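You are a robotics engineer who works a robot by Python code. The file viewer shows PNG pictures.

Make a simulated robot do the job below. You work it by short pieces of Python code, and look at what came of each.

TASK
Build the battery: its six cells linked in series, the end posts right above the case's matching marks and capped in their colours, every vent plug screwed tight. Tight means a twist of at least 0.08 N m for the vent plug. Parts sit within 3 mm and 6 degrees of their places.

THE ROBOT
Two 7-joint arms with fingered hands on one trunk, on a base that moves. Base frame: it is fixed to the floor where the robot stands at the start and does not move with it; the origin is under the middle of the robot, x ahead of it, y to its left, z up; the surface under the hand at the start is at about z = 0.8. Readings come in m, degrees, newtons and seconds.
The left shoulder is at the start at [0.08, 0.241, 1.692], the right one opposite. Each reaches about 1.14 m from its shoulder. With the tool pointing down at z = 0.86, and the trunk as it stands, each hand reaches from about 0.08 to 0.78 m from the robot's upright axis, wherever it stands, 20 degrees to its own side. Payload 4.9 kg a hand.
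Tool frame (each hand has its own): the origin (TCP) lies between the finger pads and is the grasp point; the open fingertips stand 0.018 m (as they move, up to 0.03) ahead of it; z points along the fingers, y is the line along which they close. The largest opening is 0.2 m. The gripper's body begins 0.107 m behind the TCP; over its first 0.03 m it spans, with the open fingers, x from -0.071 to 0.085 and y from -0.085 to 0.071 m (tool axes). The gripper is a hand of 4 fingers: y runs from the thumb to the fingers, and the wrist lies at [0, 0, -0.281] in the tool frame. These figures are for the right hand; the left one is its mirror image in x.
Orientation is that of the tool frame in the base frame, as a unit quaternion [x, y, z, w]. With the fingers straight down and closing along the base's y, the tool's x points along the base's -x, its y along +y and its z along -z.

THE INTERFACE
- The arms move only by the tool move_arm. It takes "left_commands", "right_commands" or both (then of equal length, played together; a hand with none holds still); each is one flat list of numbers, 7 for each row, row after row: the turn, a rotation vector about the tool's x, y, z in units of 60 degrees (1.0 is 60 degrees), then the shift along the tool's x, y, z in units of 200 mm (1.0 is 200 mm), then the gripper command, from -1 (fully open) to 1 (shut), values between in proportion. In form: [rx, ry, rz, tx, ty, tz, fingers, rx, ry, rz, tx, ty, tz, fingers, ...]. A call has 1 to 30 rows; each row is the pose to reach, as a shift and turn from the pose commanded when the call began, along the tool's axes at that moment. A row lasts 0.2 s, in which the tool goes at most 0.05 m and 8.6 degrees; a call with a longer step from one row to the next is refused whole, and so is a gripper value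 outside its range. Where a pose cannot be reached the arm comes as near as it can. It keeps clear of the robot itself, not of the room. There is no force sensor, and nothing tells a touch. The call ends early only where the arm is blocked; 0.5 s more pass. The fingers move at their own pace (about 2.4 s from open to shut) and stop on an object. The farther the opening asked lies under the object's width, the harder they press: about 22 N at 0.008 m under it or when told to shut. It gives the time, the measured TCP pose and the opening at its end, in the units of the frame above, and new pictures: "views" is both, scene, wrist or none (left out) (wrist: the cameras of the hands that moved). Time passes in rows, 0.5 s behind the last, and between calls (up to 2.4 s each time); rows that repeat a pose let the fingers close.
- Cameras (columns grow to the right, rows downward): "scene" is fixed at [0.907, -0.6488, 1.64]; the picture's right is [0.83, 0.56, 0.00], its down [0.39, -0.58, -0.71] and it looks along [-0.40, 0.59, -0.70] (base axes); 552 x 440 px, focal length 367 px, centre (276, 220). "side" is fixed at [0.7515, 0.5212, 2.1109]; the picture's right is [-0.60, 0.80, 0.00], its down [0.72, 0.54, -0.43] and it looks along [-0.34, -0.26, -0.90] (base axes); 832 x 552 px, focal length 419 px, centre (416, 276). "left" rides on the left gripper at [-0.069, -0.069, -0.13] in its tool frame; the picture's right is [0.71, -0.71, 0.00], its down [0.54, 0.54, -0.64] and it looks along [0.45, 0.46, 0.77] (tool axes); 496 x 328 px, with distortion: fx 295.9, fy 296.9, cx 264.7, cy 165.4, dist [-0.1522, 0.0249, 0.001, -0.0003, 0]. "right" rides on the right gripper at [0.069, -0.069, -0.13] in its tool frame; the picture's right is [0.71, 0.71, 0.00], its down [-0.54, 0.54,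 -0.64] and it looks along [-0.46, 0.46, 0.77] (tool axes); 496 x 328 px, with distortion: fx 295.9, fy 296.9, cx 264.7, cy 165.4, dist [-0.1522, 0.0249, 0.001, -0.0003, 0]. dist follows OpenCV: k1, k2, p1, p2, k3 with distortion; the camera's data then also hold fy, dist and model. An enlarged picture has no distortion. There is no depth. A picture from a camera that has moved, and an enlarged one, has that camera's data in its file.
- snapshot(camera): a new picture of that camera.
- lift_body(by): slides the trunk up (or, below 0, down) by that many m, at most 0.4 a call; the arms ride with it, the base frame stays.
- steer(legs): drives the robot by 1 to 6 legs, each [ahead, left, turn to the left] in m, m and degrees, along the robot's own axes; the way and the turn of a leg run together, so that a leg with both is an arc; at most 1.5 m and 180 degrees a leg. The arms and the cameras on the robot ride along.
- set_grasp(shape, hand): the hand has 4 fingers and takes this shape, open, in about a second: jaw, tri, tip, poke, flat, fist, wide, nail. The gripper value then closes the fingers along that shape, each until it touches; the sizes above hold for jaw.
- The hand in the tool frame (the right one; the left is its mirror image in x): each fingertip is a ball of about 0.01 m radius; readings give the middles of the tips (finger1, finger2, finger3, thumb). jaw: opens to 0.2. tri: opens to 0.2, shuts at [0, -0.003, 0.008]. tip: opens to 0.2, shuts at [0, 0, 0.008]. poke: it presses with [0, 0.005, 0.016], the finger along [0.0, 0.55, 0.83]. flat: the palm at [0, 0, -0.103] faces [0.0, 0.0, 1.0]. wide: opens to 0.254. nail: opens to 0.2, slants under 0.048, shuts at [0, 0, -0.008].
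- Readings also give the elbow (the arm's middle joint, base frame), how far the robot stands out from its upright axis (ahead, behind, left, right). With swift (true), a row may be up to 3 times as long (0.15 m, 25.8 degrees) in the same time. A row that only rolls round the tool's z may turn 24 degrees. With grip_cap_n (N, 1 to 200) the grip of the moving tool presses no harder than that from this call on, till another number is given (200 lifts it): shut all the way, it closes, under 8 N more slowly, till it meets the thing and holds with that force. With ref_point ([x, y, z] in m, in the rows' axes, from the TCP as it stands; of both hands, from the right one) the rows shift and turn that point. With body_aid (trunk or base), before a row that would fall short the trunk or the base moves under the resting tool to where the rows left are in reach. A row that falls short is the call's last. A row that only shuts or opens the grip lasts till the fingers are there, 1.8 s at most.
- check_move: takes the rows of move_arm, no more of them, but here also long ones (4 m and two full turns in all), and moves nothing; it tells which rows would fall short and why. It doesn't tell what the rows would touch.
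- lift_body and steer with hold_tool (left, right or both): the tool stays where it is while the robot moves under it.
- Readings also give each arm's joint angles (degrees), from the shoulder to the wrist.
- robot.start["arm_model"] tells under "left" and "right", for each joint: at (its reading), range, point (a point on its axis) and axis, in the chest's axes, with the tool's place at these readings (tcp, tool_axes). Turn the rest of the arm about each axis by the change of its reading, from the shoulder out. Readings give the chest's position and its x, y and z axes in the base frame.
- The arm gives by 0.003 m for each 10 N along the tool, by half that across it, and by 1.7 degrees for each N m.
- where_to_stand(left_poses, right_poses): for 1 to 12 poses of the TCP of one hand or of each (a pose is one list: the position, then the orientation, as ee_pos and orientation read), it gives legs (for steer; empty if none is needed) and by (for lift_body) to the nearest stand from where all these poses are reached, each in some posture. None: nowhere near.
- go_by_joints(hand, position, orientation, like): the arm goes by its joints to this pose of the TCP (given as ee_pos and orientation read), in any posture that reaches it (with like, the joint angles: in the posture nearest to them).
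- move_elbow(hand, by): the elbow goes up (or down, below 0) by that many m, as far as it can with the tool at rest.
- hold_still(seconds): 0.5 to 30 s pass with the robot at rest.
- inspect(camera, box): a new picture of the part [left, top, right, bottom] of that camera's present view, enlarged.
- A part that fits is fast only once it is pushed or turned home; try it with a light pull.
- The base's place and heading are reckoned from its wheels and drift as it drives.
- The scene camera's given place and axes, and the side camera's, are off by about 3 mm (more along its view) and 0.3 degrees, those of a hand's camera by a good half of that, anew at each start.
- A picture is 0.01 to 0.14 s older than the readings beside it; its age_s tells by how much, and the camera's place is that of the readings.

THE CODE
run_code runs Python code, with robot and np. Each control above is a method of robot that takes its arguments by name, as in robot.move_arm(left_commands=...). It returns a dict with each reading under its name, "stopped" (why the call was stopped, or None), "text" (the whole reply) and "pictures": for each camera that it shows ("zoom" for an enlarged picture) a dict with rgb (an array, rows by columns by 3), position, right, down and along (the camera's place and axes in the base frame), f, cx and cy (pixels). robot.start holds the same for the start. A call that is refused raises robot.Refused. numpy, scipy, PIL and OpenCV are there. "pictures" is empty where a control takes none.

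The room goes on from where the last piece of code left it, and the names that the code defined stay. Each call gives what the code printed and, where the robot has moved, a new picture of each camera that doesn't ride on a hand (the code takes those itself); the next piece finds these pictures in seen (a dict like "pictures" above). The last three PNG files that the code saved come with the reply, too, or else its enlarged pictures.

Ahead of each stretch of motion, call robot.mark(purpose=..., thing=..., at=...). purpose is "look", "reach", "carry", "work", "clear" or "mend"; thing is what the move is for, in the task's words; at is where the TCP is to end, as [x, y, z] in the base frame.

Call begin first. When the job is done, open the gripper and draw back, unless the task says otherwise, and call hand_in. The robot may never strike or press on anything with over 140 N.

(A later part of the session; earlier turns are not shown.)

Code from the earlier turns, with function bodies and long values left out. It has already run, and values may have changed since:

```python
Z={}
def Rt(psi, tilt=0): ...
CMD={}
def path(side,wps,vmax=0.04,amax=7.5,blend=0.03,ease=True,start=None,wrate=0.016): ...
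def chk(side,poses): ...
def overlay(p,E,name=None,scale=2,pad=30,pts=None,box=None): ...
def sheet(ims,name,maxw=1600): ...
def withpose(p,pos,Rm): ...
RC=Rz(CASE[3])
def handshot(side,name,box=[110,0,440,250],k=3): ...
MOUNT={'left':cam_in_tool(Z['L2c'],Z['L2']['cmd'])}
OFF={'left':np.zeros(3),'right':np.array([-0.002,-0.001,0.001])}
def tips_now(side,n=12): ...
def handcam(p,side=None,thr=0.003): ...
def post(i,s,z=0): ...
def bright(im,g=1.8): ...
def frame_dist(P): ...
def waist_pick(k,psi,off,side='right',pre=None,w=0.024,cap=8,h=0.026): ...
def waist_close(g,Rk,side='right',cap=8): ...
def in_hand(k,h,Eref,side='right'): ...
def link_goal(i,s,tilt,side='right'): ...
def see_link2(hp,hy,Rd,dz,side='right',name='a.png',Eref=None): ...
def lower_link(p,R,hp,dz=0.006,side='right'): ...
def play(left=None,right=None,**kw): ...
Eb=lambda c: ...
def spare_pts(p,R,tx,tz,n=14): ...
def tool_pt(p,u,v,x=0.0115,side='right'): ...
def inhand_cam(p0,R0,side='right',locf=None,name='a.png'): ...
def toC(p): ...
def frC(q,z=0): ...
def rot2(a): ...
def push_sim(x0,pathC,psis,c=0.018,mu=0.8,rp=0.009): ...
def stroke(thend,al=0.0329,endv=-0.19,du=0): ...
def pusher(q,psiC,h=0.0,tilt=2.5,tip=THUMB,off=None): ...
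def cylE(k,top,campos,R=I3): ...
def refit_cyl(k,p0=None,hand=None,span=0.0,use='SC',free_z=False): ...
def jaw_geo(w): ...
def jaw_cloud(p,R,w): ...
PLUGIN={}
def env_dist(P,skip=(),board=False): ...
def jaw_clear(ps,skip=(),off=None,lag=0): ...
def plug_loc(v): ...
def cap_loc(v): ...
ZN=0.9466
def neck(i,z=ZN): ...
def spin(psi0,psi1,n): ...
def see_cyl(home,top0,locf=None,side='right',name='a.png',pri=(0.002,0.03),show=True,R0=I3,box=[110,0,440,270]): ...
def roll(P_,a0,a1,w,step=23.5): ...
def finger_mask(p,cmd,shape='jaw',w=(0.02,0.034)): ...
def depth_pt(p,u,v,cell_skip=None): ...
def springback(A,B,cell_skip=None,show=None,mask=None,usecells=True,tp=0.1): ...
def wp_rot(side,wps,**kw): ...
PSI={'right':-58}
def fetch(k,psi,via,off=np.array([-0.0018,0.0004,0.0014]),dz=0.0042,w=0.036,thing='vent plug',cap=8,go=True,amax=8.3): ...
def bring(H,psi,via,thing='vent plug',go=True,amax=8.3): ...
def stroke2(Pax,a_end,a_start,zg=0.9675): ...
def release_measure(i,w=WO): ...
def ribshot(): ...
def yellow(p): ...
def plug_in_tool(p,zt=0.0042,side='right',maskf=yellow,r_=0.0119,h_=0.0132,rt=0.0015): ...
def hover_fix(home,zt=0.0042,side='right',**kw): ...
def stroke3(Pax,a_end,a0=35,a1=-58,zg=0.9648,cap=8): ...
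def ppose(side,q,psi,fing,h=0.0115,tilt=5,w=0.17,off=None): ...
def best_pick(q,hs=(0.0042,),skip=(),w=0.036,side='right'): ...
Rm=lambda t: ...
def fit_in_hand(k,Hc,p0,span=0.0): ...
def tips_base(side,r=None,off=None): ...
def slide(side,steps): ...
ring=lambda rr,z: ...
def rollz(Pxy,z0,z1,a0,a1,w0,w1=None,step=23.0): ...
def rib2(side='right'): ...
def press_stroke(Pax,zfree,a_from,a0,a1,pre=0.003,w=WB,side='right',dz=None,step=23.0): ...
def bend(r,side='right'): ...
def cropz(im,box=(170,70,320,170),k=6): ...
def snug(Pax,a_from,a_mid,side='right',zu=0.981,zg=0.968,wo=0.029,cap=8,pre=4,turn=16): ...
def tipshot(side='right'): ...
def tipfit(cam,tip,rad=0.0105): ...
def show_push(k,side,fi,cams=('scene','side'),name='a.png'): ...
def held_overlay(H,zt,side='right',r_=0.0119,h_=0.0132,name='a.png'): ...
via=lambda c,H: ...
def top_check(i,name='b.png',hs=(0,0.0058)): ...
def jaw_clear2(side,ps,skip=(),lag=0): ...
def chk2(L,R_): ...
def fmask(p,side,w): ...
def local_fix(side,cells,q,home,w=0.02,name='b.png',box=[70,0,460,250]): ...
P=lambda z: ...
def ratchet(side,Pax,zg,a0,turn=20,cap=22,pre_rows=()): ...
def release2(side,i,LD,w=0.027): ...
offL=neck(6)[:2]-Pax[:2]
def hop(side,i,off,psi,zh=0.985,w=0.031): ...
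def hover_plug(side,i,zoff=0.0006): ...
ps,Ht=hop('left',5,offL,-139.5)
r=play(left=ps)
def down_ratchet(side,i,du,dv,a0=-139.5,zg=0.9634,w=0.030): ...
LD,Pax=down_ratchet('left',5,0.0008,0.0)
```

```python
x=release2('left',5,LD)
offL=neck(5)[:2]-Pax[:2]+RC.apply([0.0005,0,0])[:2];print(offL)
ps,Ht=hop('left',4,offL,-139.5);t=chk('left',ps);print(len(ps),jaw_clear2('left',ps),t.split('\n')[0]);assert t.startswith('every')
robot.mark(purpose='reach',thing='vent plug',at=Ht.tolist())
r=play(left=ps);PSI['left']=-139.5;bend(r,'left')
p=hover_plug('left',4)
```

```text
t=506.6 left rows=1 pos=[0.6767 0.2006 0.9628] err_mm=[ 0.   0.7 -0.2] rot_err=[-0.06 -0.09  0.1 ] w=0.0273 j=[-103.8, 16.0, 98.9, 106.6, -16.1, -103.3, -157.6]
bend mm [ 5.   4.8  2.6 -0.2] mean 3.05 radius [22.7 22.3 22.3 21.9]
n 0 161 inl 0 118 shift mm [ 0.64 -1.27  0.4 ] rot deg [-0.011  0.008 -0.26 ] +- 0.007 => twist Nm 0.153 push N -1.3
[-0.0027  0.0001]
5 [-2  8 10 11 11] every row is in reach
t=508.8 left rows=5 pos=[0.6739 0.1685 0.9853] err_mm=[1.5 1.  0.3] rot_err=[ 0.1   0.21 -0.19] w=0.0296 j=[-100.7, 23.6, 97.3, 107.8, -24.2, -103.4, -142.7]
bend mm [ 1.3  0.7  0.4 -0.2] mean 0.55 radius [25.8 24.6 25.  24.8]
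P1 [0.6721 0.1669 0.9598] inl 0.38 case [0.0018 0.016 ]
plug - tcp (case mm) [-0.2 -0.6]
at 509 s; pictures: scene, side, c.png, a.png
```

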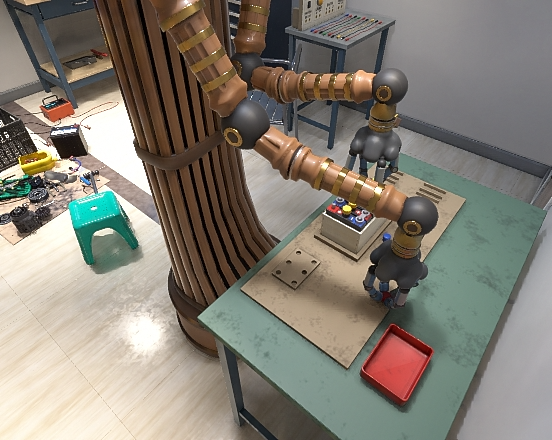

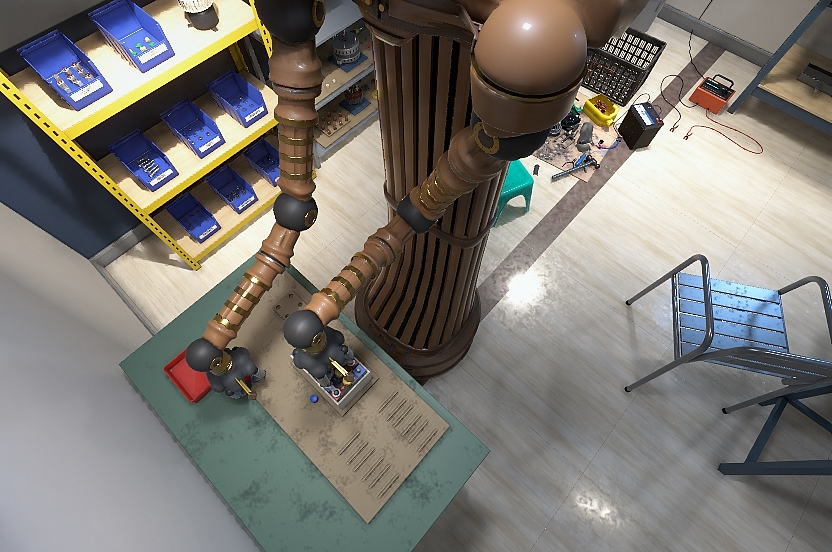

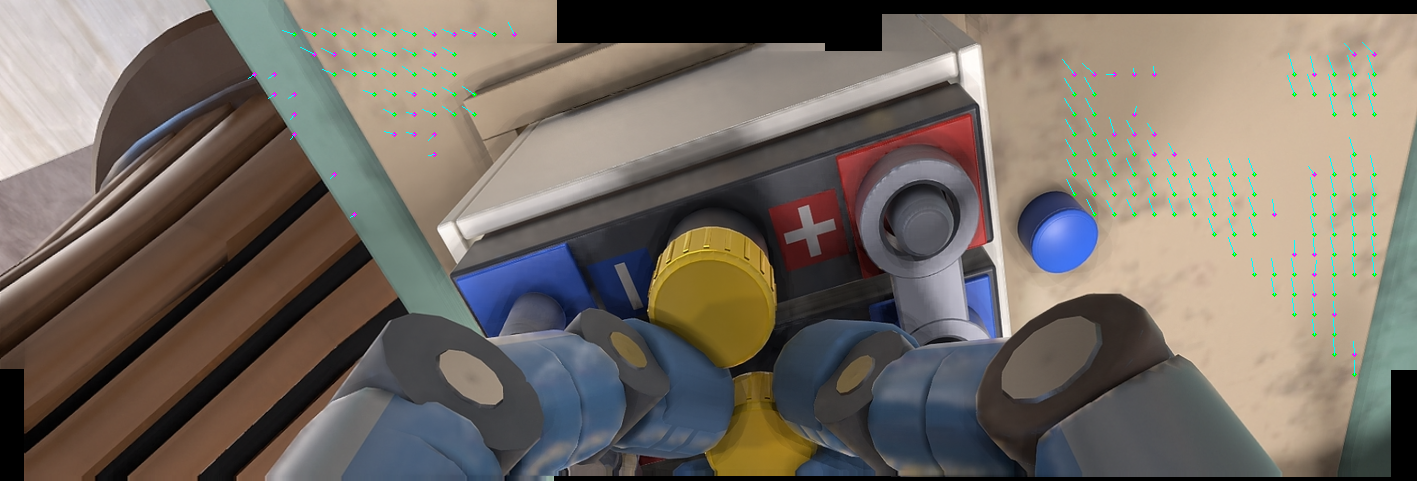

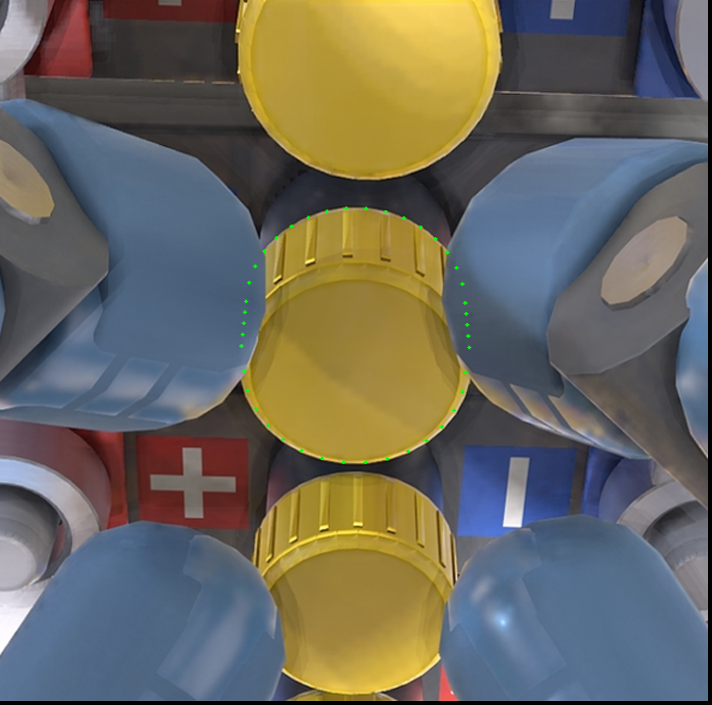

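```python
LD,Pax=down_ratchet('left',4,-0.0002,-0.0003)
```

```text
t=511.9 left rows=5 pos=[0.6722 0.1672 0.9625] err_mm=[ 0.1 -0.  -0.9] rot_err=[ 0.2   0.16 -0.04] w=0.0185 j=[-102.2, 22.9, 99.1, 105.5, -23.3, -100.6, -141.6]
bend mm [-0.2  0.  -0.3  0.5] mean 0.0 radius [18.7 17.3 17.3 17.8]
[[-0.0187, -0.0002, 0.0081], [0.0, 0.0173, 0.0074], [0.0173, 0.0003, 0.0072], [-0.0005, -0.0178, 0.0084]]
t=512.9 left rows=3 pos=[0.6722 0.1676 0.9626] err_mm=[ 0.1  0.4 -0.4] rot_err=[0.03 0.25 0.52] w=0.0183 j=[-103.9, 17.5, 96.2, 105.4, -18.0, -102.9, -154.5]
bend mm [2.8 2.9 2.5 0.5] mean 2.17 radius [17.8 18.9 19.  17.8]
[[-0.0176, 0.0028, 0.0082], [0.0029, 0.0187, 0.0066], [0.0188, -0.0025, 0.008], [-0.0005, -0.0178, 0.0084]]
at 513 s; pictures: scene, side, a.png
```

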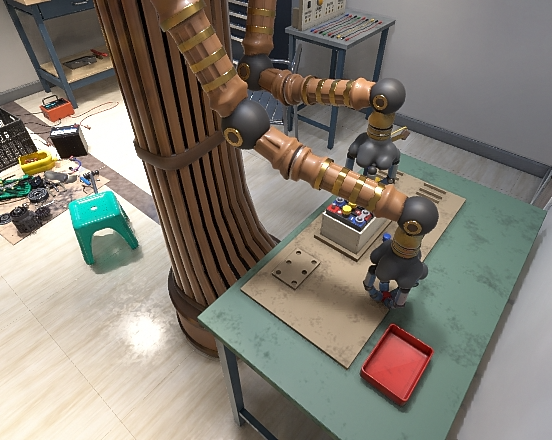

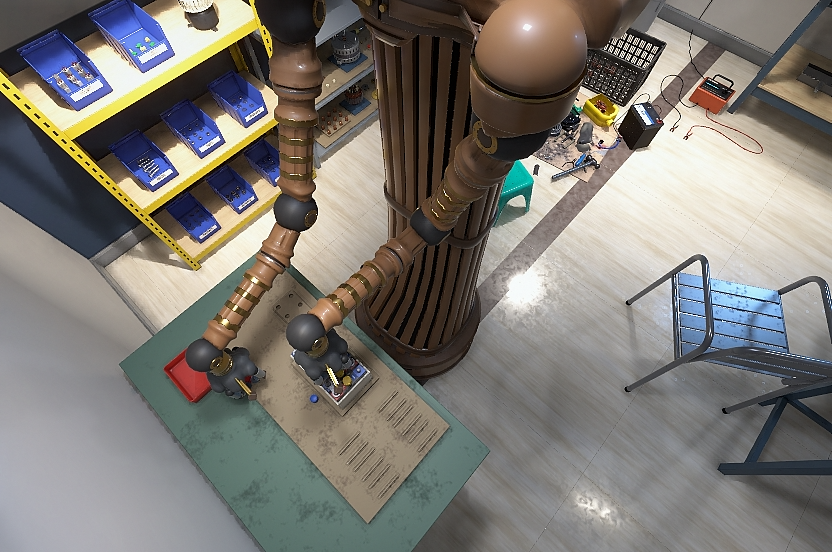

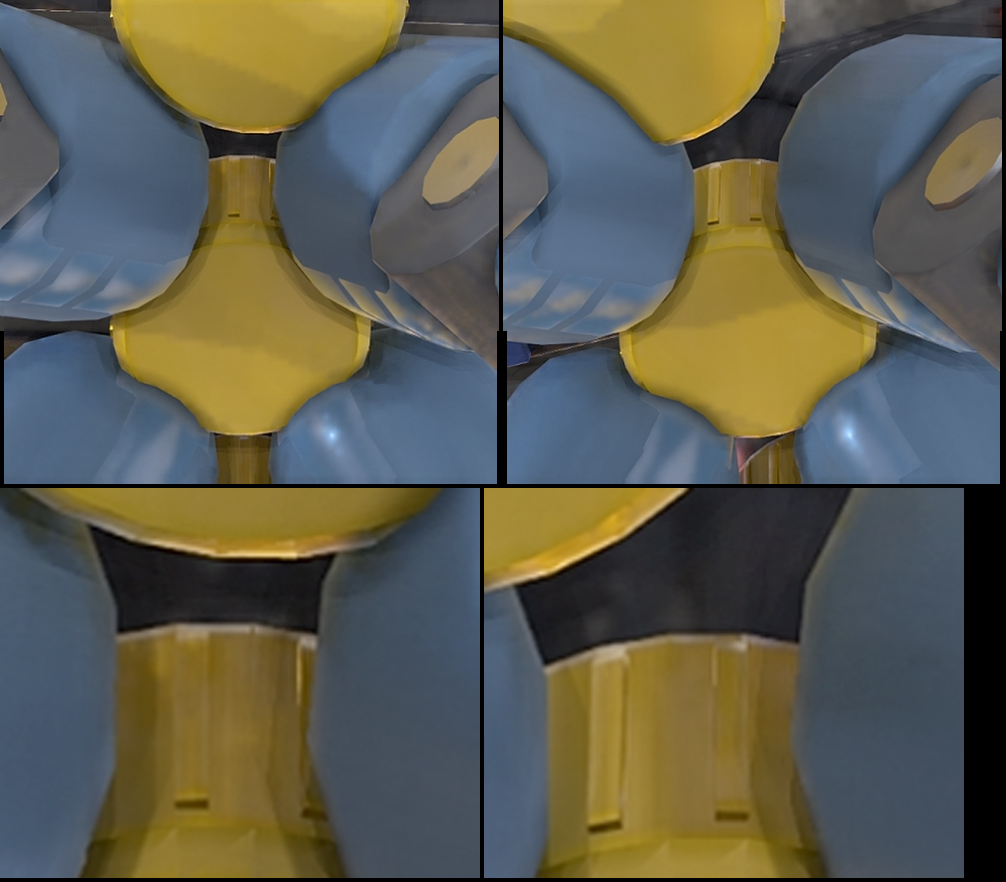

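```python
x=release2('left',4,LD)
```

```text
t=514.2 left rows=1 pos=[0.6724 0.1673 0.9644] err_mm=[0.3 0.1 1.4] rot_err=[0.03 0.25 0.26] w=0.0275 j=[-103.9, 17.5, 96.0, 105.6, -17.9, -103.1, -154.7]
bend mm [2.9 3.1 4.2 0.6] mean 2.7 radius [22.2 22.6 22.5 21.3]
n 0 143 inl 0 130 shift mm [-0.28 -0.45  1.63] rot deg [-0.077 -0.046 -0.185] +- 0.012 => twist Nm 0.109 push N -5.4
at 514 s; pictures: scene, side, c.png
```

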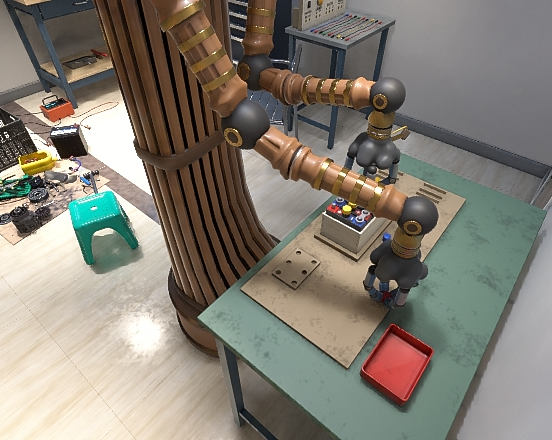

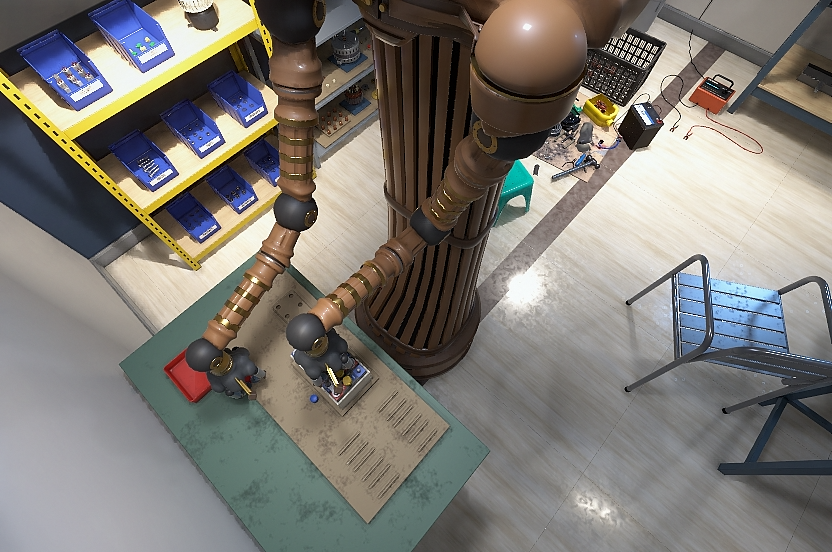

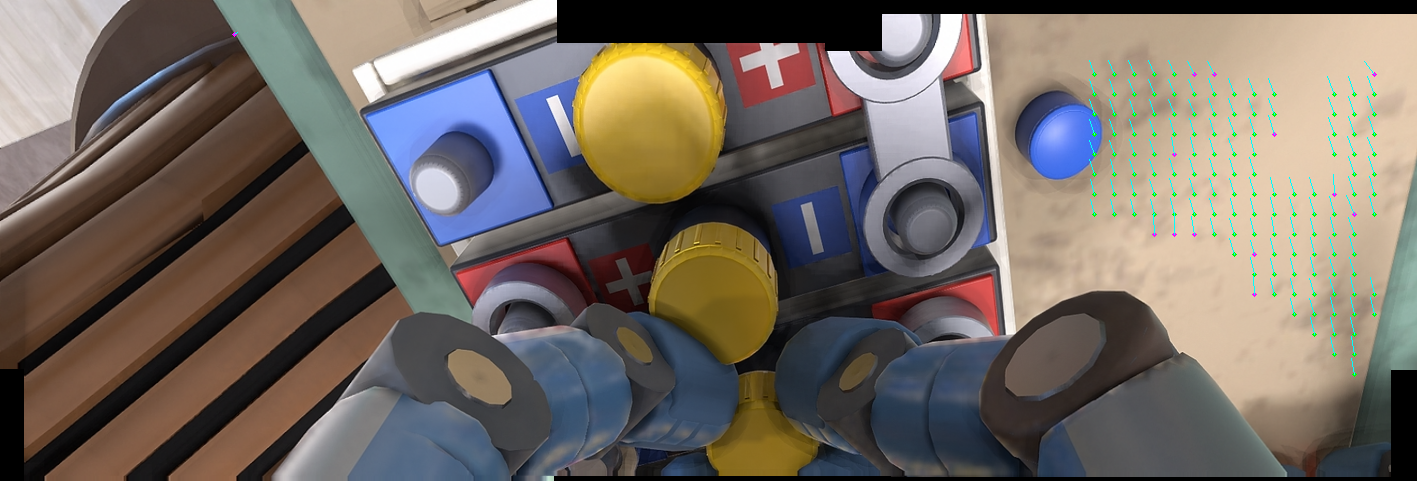

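```python
P=lambda z:np.r_[Pax[:2],z]
robot.mark(purpose='work',thing='vent plug',at=P(0.9632).tolist())
LD=ratchet('left',Pax,0.9632,-139.5,turn=19,pre_rows=[(P(0.9632),Rt(-148),0.027),(P(0.9632),Rt(-139.5),0.030)])
```

```text
t=516.5 left rows=3 pos=[0.6717 0.1674 0.9635] err_mm=[-0.4  0.2  0.3] rot_err=[-0.01  0.26 -0.3 ] w=0.0192 j=[-101.8, 23.3, 99.1, 105.5, -23.4, -100.7, -142.3]
bend mm [ 0.2 -0.5  0.1  0.4] mean 0.05 radius [19.8 17.5 17.7 18.5]
[[-0.0198, 0.0002, 0.0082], [-0.0005, 0.0175, 0.0081], [0.0177, -0.0001, 0.0083], [-0.0004, -0.0185, 0.0084]]
t=517.6 left rows=3 pos=[0.6724 0.1678 0.9635] err_mm=[0.3 0.6 0.7] rot_err=[0.16 0.03 0.77] w=0.0193 j=[-104.1, 18.0, 96.7, 105.5, -18.5, -102.6, -154.8]
bend mm [3.4 3.9 3.  0.4] mean 2.68 radius [16.6 18.6 19.5 18.5]
[[-0.0162, 0.0034, 0.007], [0.0039, 0.0182, 0.0075], [0.0193, -0.003, 0.0083], [-0.0004, -0.0185, 0.0084]]
at 518 s; pictures: scene, side, a.png
```

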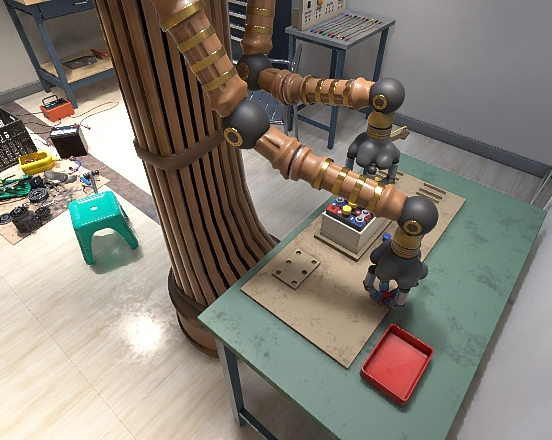

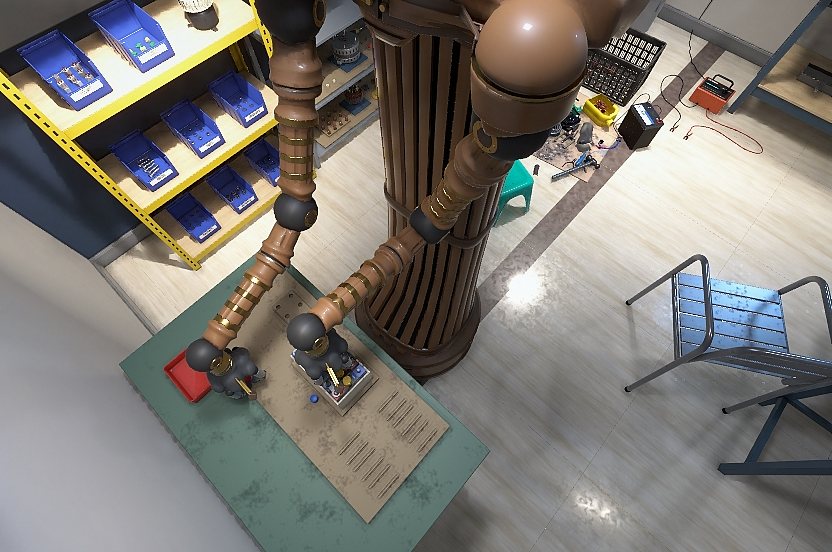

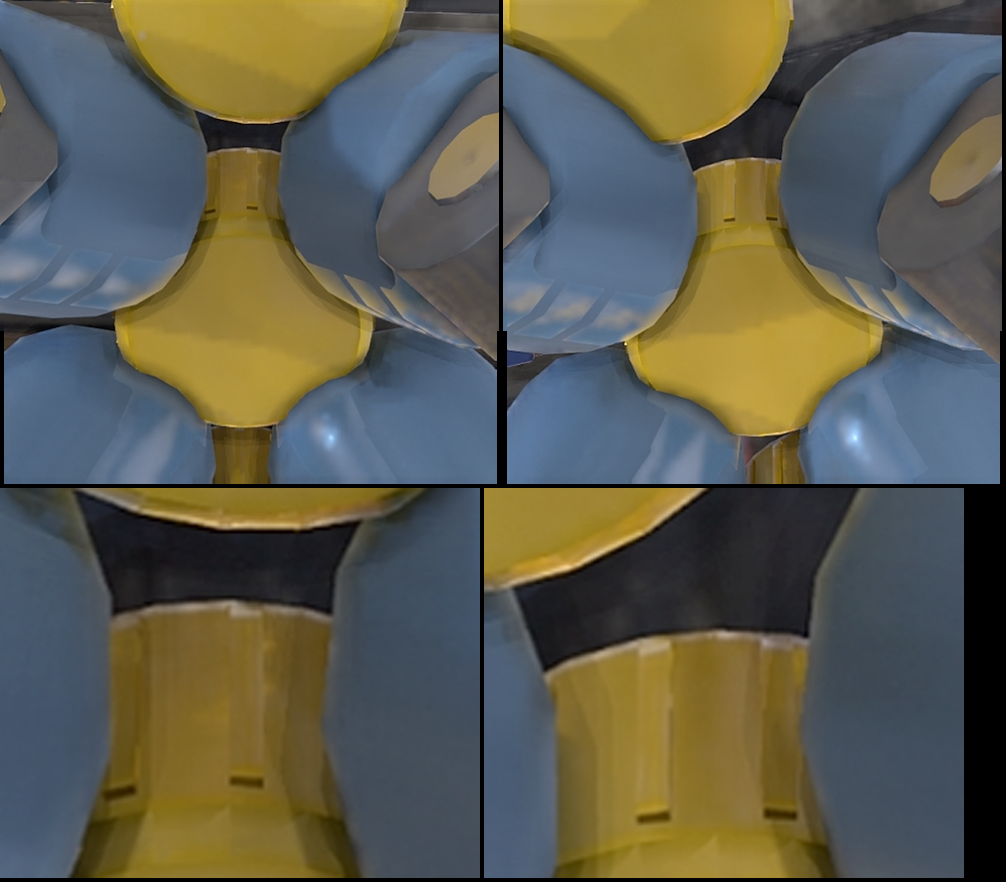

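```python
x=release2('left',4,LD,w=0.025)
```

```text
t=518.7 left rows=1 pos=[0.6722 0.1659 0.9626] err_mm=[ 0.1 -1.3 -0.2] rot_err=[0.22 0.12 0.1 ] w=0.0245 j=[-103.7, 17.9, 96.2, 105.4, -18.4, -102.8, -155.2]
bend mm [4.6 4.7 3.3 0.1] mean 3.18 radius [21.5 20.7 22.1 20.6]
n 0 138 inl 0 115 shift mm [ 1.03 -1.23  1.22] rot deg [-0.031  0.176 -0.553] +- 0.015 => twist Nm 0.325 push N -4.1
at 519 s; pictures: scene, side, c.png
```

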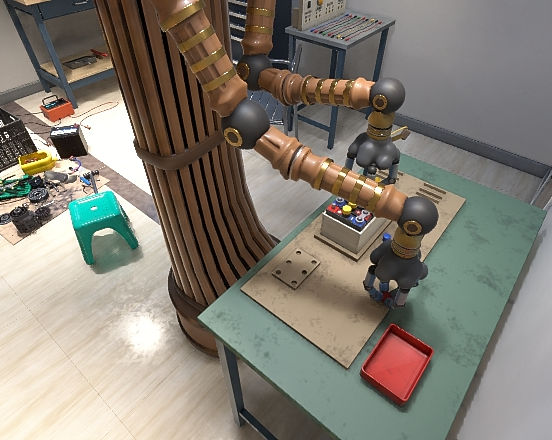

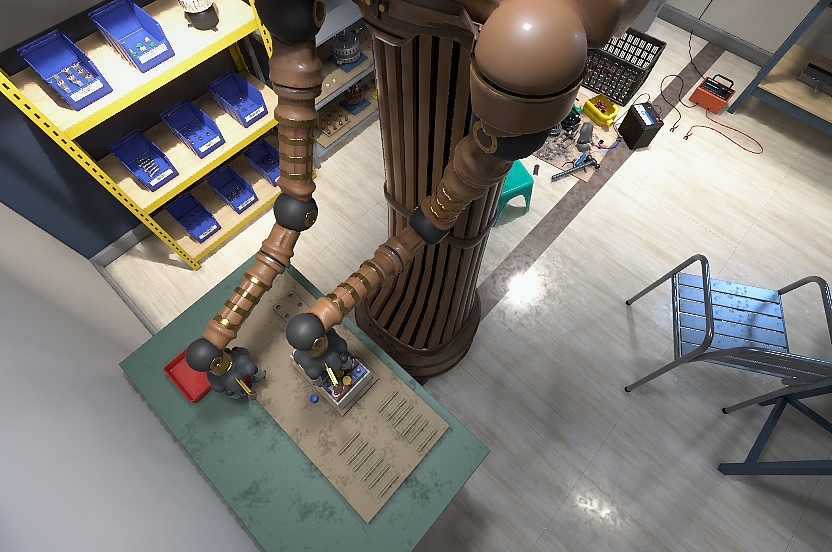

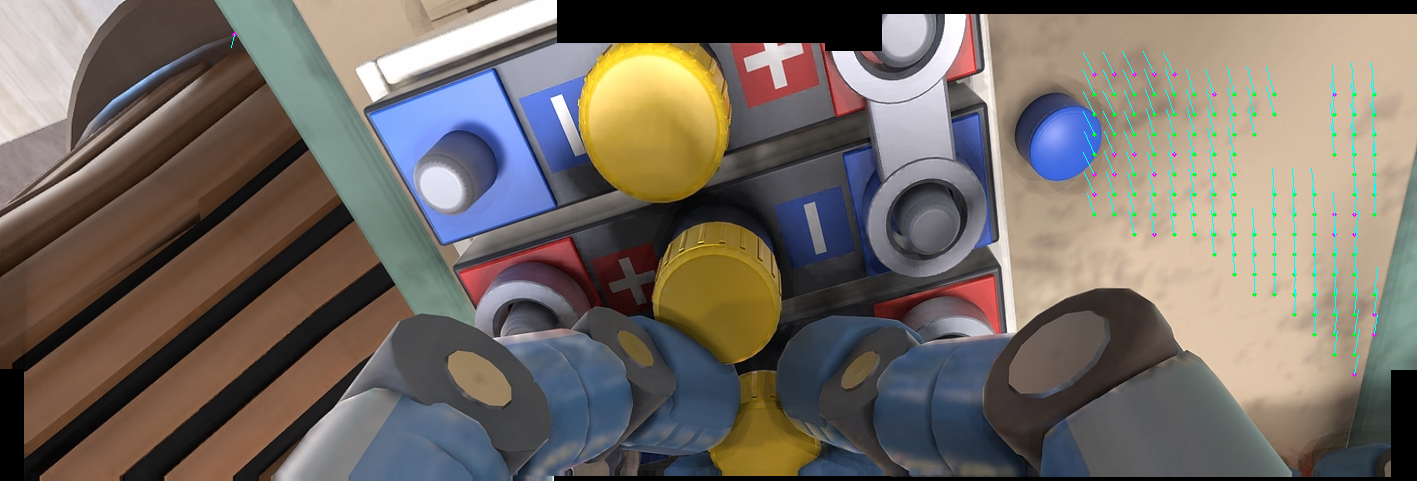

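```python
offL=neck(4)[:2]-Pax[:2];print(offL)
ps,Ht=hop('left',2,offL,-139.5);t=chk('left',ps);print(len(ps),jaw_clear2('left',ps),t.split('\n')[0]);assert t.startswith('every')
robot.mark(purpose='reach',thing='vent plug',at=Ht.tolist())
r=play(left=ps);PSI['left']=-139.5;bend(r,'left')
p=hover_plug('left',2)
```

```text
[-0.0025  0.0004]
6 [-4  7  9 13 10 11] every row is in reach
t=521.0 left rows=6 pos=[0.6652 0.1009 0.9851] err_mm=[-0.  -0.4  0.1] rot_err=[-0.01  0.26 -0.04] w=0.0317 j=[-101.6, 26.9, 93.2, 104.7, -27.3, -101.7, -137.4]
bend mm [ 0.5 -0.2 -0.5 -0.4] mean -0.15 radius [24.9 24.9 25.9 24.8]
P1 [0.6658 0.102  0.9598] inl 0.45 case [ 0.0022 -0.0492]
plug - tcp (case mm) [0.4 0.7]
at 521 s; pictures: scene, side, a.png
```

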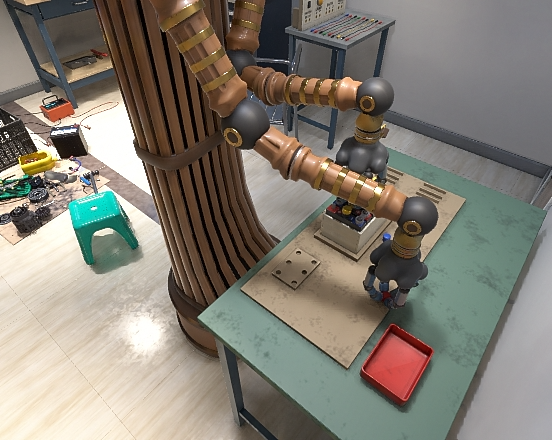

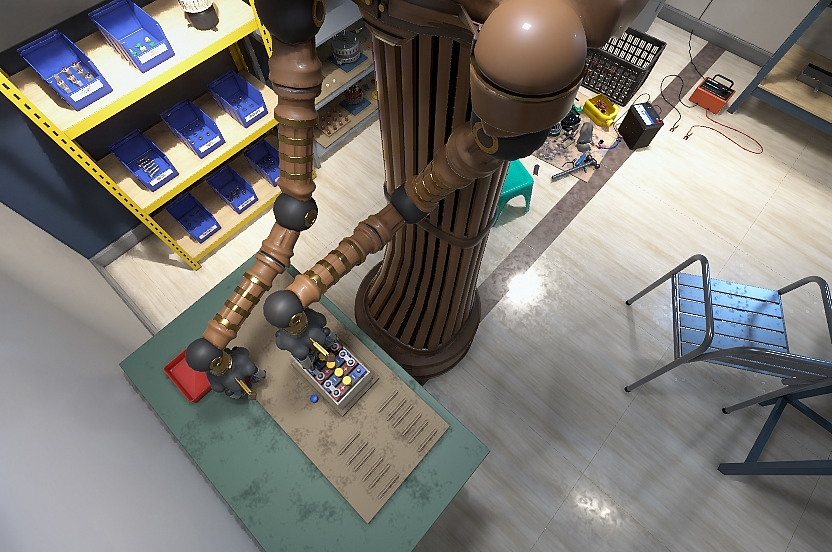

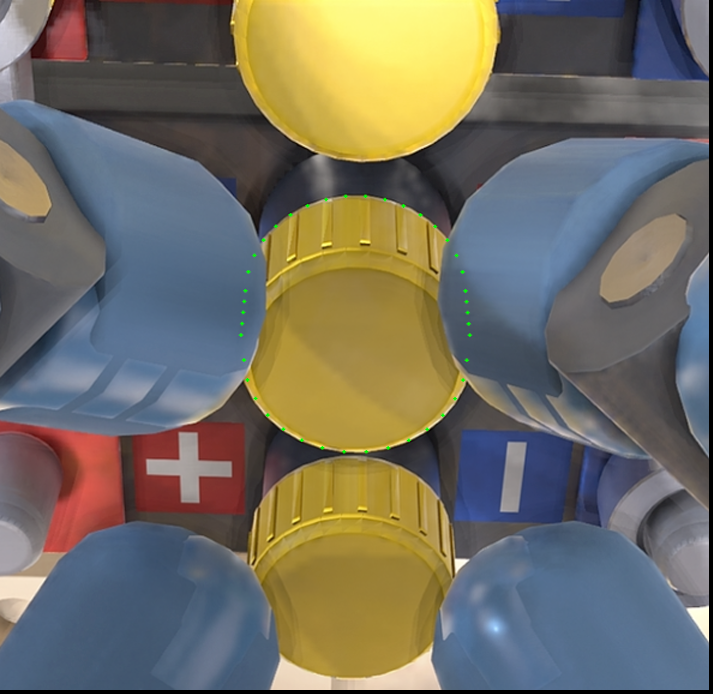

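```python
LD,Pax=down_ratchet('left',2,0.0004,0.0004)
x=release2('left',2,LD,w=0.025)
```

```text
t=523.1 left rows=5 pos=[0.6656 0.1011 0.9646] err_mm=[-0.1 -0.5  1.2] rot_err=[-0.11  0.3  -0.04] w=0.0199 j=[-102.0, 26.5, 94.6, 102.1, -26.6, -98.8, -137.0]
bend mm [-0.3  0.3  0.1  0. ] mean 0.02 radius [19.1 19.1 17.3 17.1]
[[-0.0191, -0.0003, 0.0076], [0.0003, 0.0191, 0.0072], [0.0173, -0.0001, 0.0079], [0.0, -0.0171, 0.0073]]
t=524.2 left rows=3 pos=[0.6657 0.1034 0.9631] err_mm=[0.  1.8 0.1] rot_err=[0.29 0.22 0.36] w=0.0194 j=[-102.4, 21.4, 90.4, 101.9, -22.0, -101.1, -150.3]
bend mm [4.  4.  2.8 0. ] mean 2.7 radius [18.6 19.4 18.7 17.1]
[[-0.0182, 0.004, 0.0075], [0.004, 0.019, 0.0077], [0.0185, -0.0028, 0.008], [0.0, -0.0171, 0.0073]]
t=525.3 left rows=1 pos=[0.6651 0.1006 0.963 ] err_mm=[-0.6 -1.  -0. ] rot_err=[0.13 0.19 0.1 ] w=0.0243 j=[-102.3, 21.4, 90.2, 101.9, -21.9, -101.1, -150.5]
bend mm [4.2 4.1 3.8 0.1] mean 3.05 radius [20.5 21.5 20.5 21.2]
n 0 161 inl 0 117 shift mm [-0.13 -2.43 -1.09] rot deg [ 0.238 -0.289 -0.151] +- 0.015 => twist Nm 0.089 push N 3.6
at 525 s; pictures: scene, side, a.png, c.png
```

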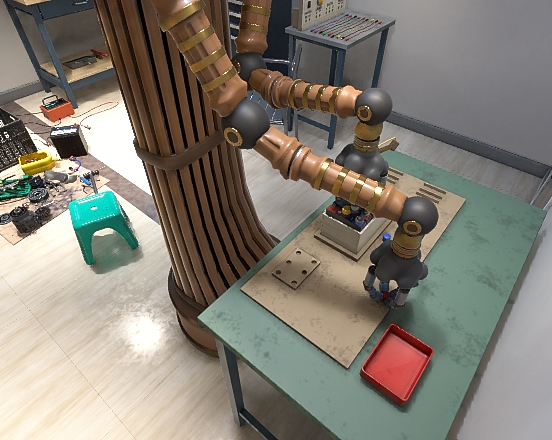

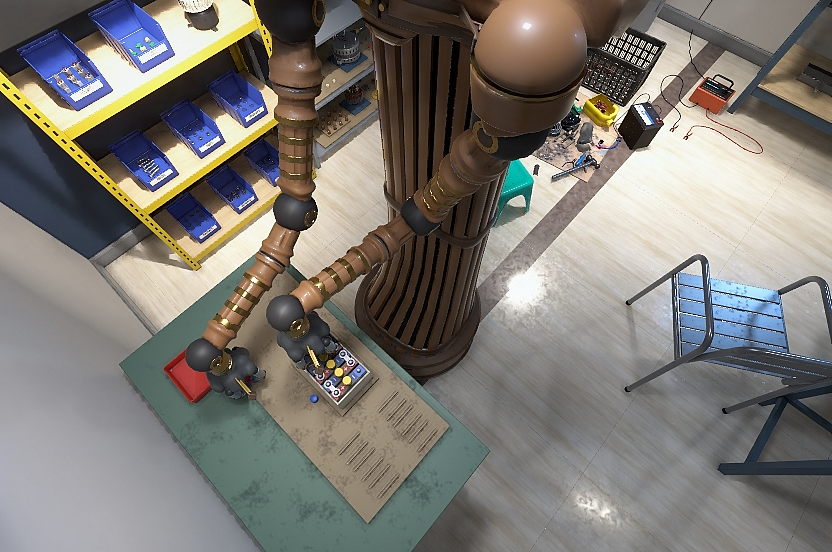

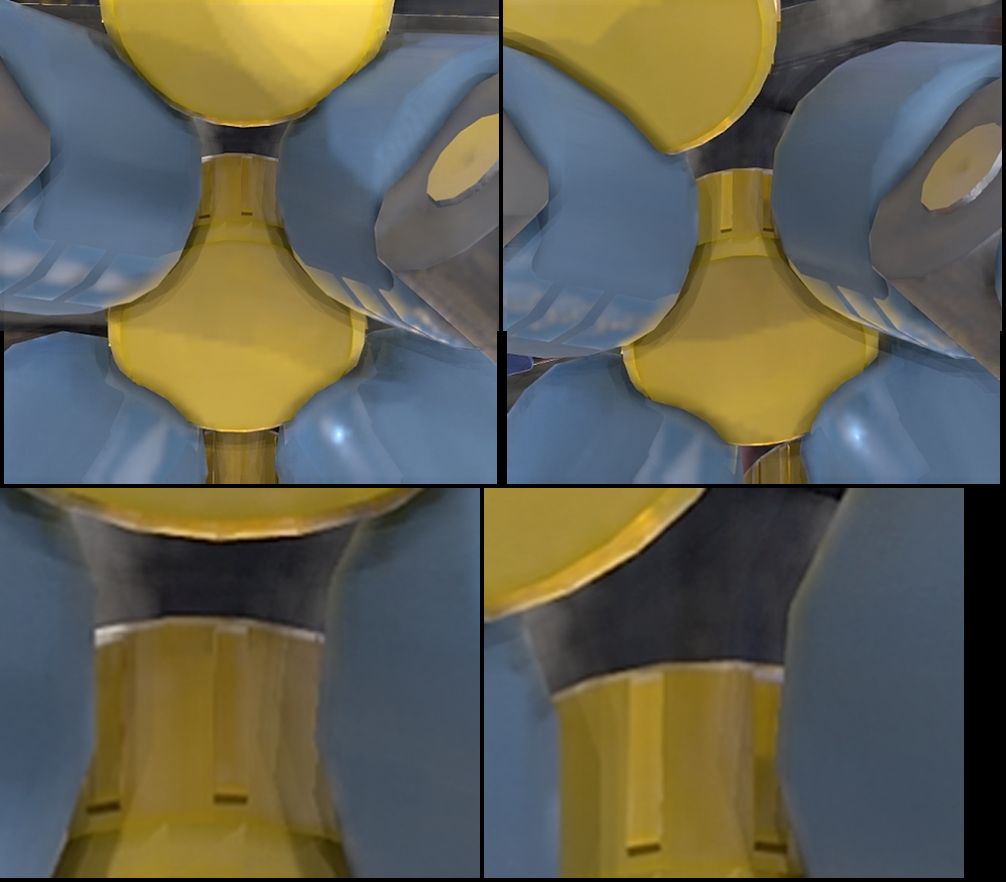

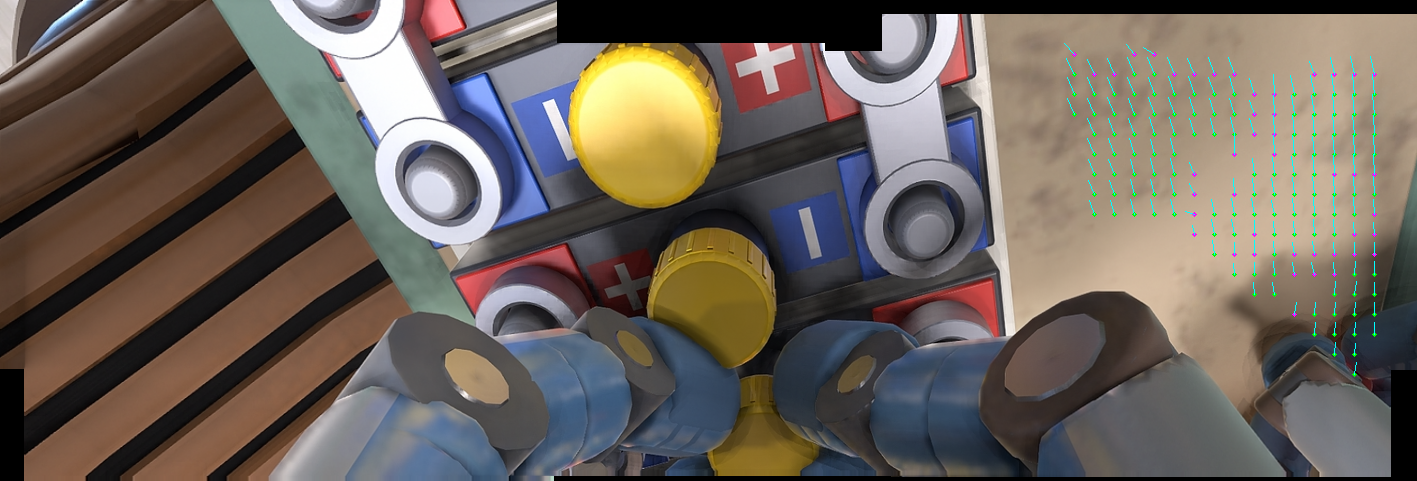

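```python
offL=neck(2)[:2]-Pax[:2];print(offL)
ps,Ht=hop('left',1,offL,-139.5);t=chk('left',ps);print(len(ps),jaw_clear2('left',ps),t.split('\n')[0]);assert t.startswith('every')
robot.mark(purpose='reach',thing='vent plug',at=Ht.tolist())
r=play(left=ps);PSI['left']=-139.5;bend(r,'left')
p=hover_plug('left',1)
```

```text
[-0.0029  0.    ]
5 [-3  8 10 11 12] every row is in reach
t=526.8 left rows=5 pos=[0.6621 0.0696 0.984 ] err_mm=[-0.8  0.1 -1. ] rot_err=[ 0.    0.   -0.04] w=0.0313 j=[-101.4, 28.9, 91.2, 102.5, -29.3, -100.3, -135.2]
bend mm [-0.4  0.2  0.2  0. ] mean 0.0 radius [25.4 24.5 25.1 25.7]
P1 [0.6629 0.0688 0.9598] inl 0.43 case [ 0.0029 -0.0825]
plug - tcp (case mm) [ 0.1 -0.7]
at 527 s; pictures: scene, side, a.png
```

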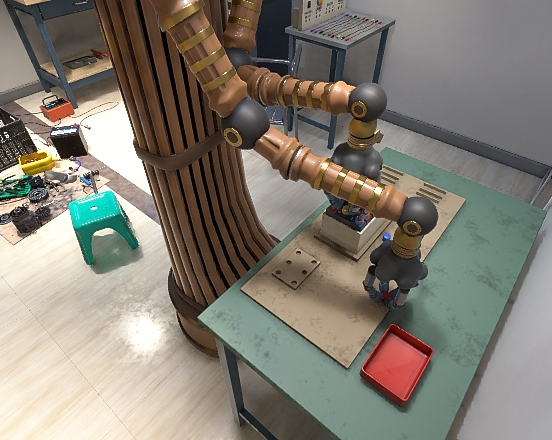

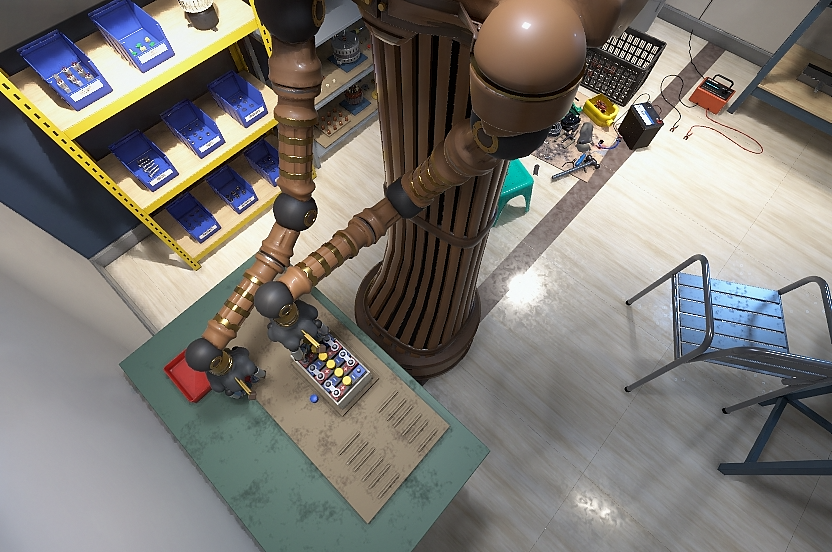

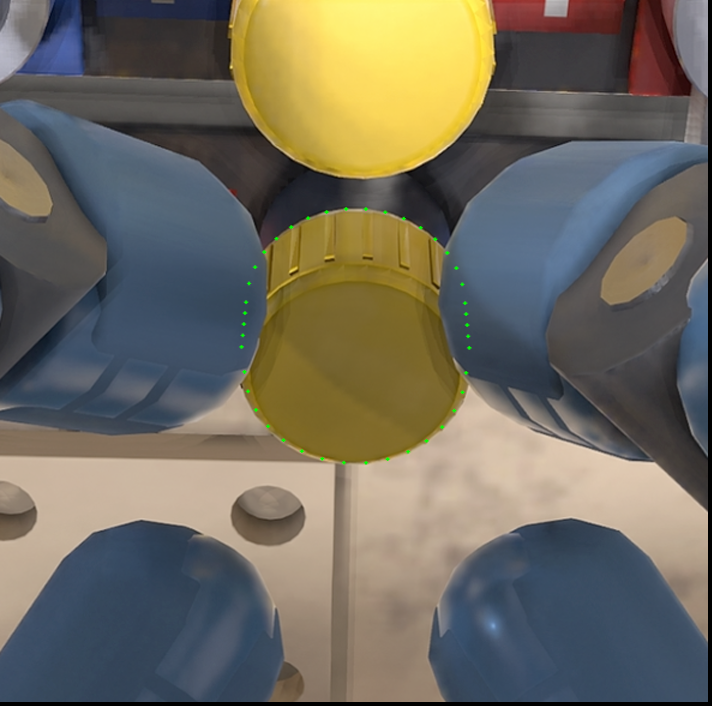

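```python
LD,Pax=down_ratchet('left',1,0.0,-0.0004)
x=release2('left',1,LD,w=0.025)
UL=Z['UL'];x=springback(LD,UL,1,None,mask=fmask(LD,'left',0.018)|fmask(LD,'left',0.028),usecells=True)
```

```text
t=529.7 left rows=5 pos=[0.6614 0.0688 0.9631] err_mm=[-1.5 -0.3 -0.3] rot_err=[-0.06  0.15 -0.04] w=0.0213 j=[-101.6, 27.9, 91.8, 99.8, -28.1, -97.8, -134.0]
bend mm [-0.5  0.5  0.3  0.1] mean 0.1 radius [19.8 19.6 18.6 19.2]
[[-0.0198, -0.0005, 0.0083], [0.0005, 0.0196, 0.0067], [0.0186, -0.0003, 0.0066], [-0.0001, -0.0192, 0.0067]]
t=530.8 left rows=3 pos=[0.6625 0.0698 0.9623] err_mm=[-0.4  0.7 -0.7] rot_err=[-0.12  0.22  0.26] w=0.021 j=[-101.5, 23.1, 87.4, 99.8, -23.4, -100.0, -147.9]
bend mm [ 4.8  4.   2.7 -0.4] mean 2.78 radius [17.6 18.6 18.2 18.5]
[[-0.0169, 0.0048, 0.0068], [0.004, 0.0182, 0.007], [0.018, -0.0027, 0.0075], [0.0004, -0.0185, 0.0068]]
t=531.5 left rows=1 pos=[0.6633 0.0687 0.9634] err_mm=[ 0.4 -0.4  0.4] rot_err=[-0.12  0.22  0.36] w=0.0228 j=[-101.5, 23.2, 87.3, 99.9, -23.4, -100.1, -148.1]
bend mm [5.9 4.9 3.  0.5] mean 3.58 radius [22.2 22.4 21.2 20.2]
n 0 157 inl 0 96 shift mm [ 0.28 -0.4   0.59] rot deg [-0.306 -0.225  0.042] +- 0.022 => twist Nm -0.025 push N -2.0
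n 251 157 inl 194 76 shift mm [ 0.65 -0.68  1.59] rot deg [-0.054 -0.067 -0.052] +- 0.007 => twist Nm 0.031 push N -5.3
at 531 s; pictures: scene, side, a.png, c.png
```

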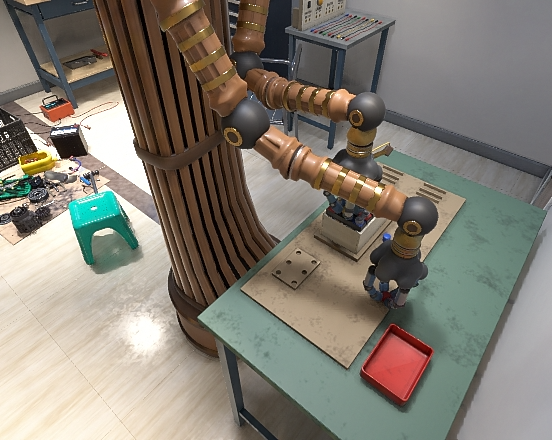

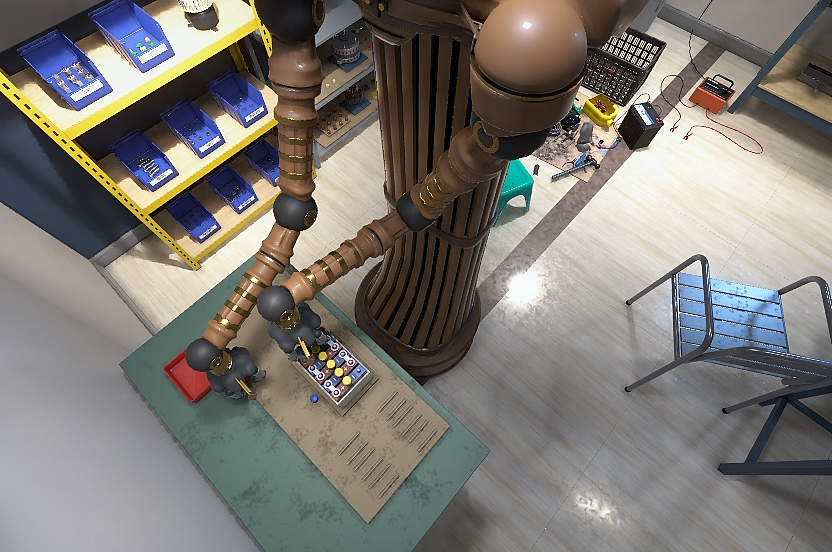

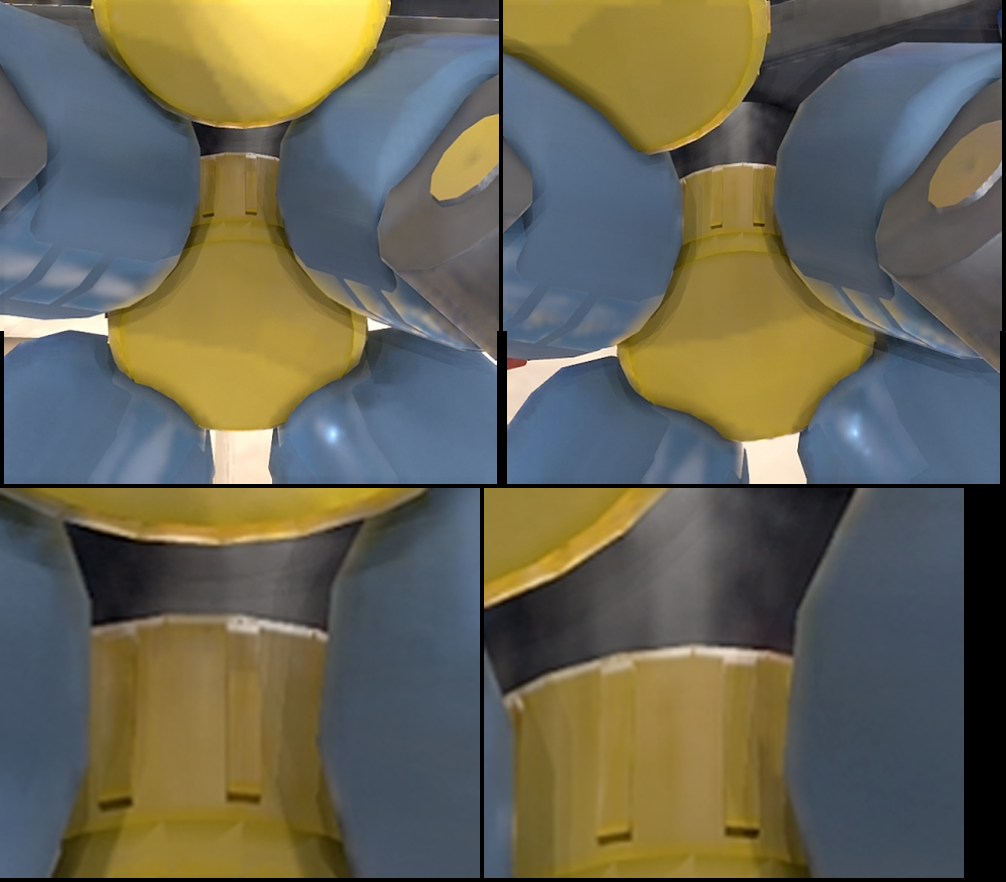

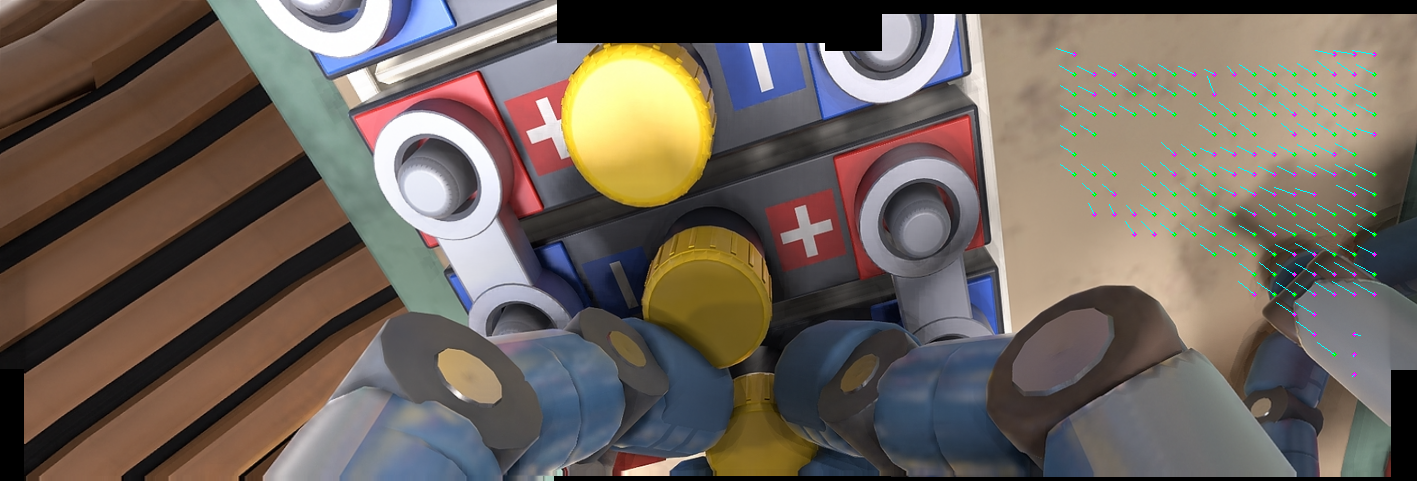

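```python
c=CMD['left'];w=0.031
psL=[(c['p']+[0,0,0.007],Rt(-152),c['w']),(c['p']+[0,0,0.020],Rt(-146),w)]
park=np.array([0.66,0.60,1.03])
psL+=path('left',[(np.r_[c['p'][:2]+[0.004,0.02],0.996],Rt(-143),0.036),(np.array([0.70,0.36,1.005]),Rt(-120),0.07),(park,Rt(-100),0.09)],start=dict(p=psL[-1][0],R=psL[-1][1],w=w),vmax=0.042,blend=0.025)
c=CMD['right'];PO1=post(1,-1);Hn=np.r_[PO1[:2]-[-0.0018,0.0010],0.9735]
psR=[(c['p'],c['R'],0.0)]*2+wp_rot('right',[(c['p']+[0,0,0.04],-51,0.0),(np.r_[c['p'][:2]*0.7+Hn[:2]*0.3,0.975],-51,0.0),(np.r_[c['p'][:2]*0.25+Hn[:2]*0.75,0.997],-51,0.0),(Hn+[0,0,0.019],-51,0.0),(Hn,-51,0.0)],vmax=0.031,blend=0.018)
print(len(psL),jaw_clear2('left',psL,lag=2));print(len(psR),jaw_clear2('right',psR));print(chk2(psL,psR))
n=max(len(psL),len(psR));print([round(float(np.linalg.norm((psL+[psL[-1]]*n)[i][0][:2]-(psR+[psR[-1]]*n)[i][0][:2])),3) for i in range(n)])
print([ (round(float(env_dist((p+OFF['right']+[0,0,-0.02])[None])[0]*1000))) for p,R,w in psR])
```

```text
17 [ -2   8  13  20  22  23  24  26  40  69 102 136 171 207 242 277 290]
15 [82 82 83 82 73 65 60 54 41 28 22 20 18 15  9]
every row is in reach
left fingertips at the last pose, as now bent (base frame): [[0.638, 0.598, 1.022], [0.661, 0.578, 1.022], [0.68, 0.599, 1.022], [0.664, 0.62, 1.023]]
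right fingertips at the last pose, as now bent (base frame): [[0.633, 0.084, 0.966], [0.631, 0.059, 0.966], [0.605, 0.061, 0.967], [0.609, 0.086, 0.967]]
[0.216, 0.216, 0.221, 0.235, 0.244, 0.257, 0.274, 0.293, 0.312, 0.333, 0.358, 0.383, 0.41, 0.44, 0.477, 0.514, 0.529]
[134, 134, 134, 134, 126, 113, 96, 84, 61, 44, 35, 21, 18, 16, 5]
at 531 s; pictures: scene, side
```

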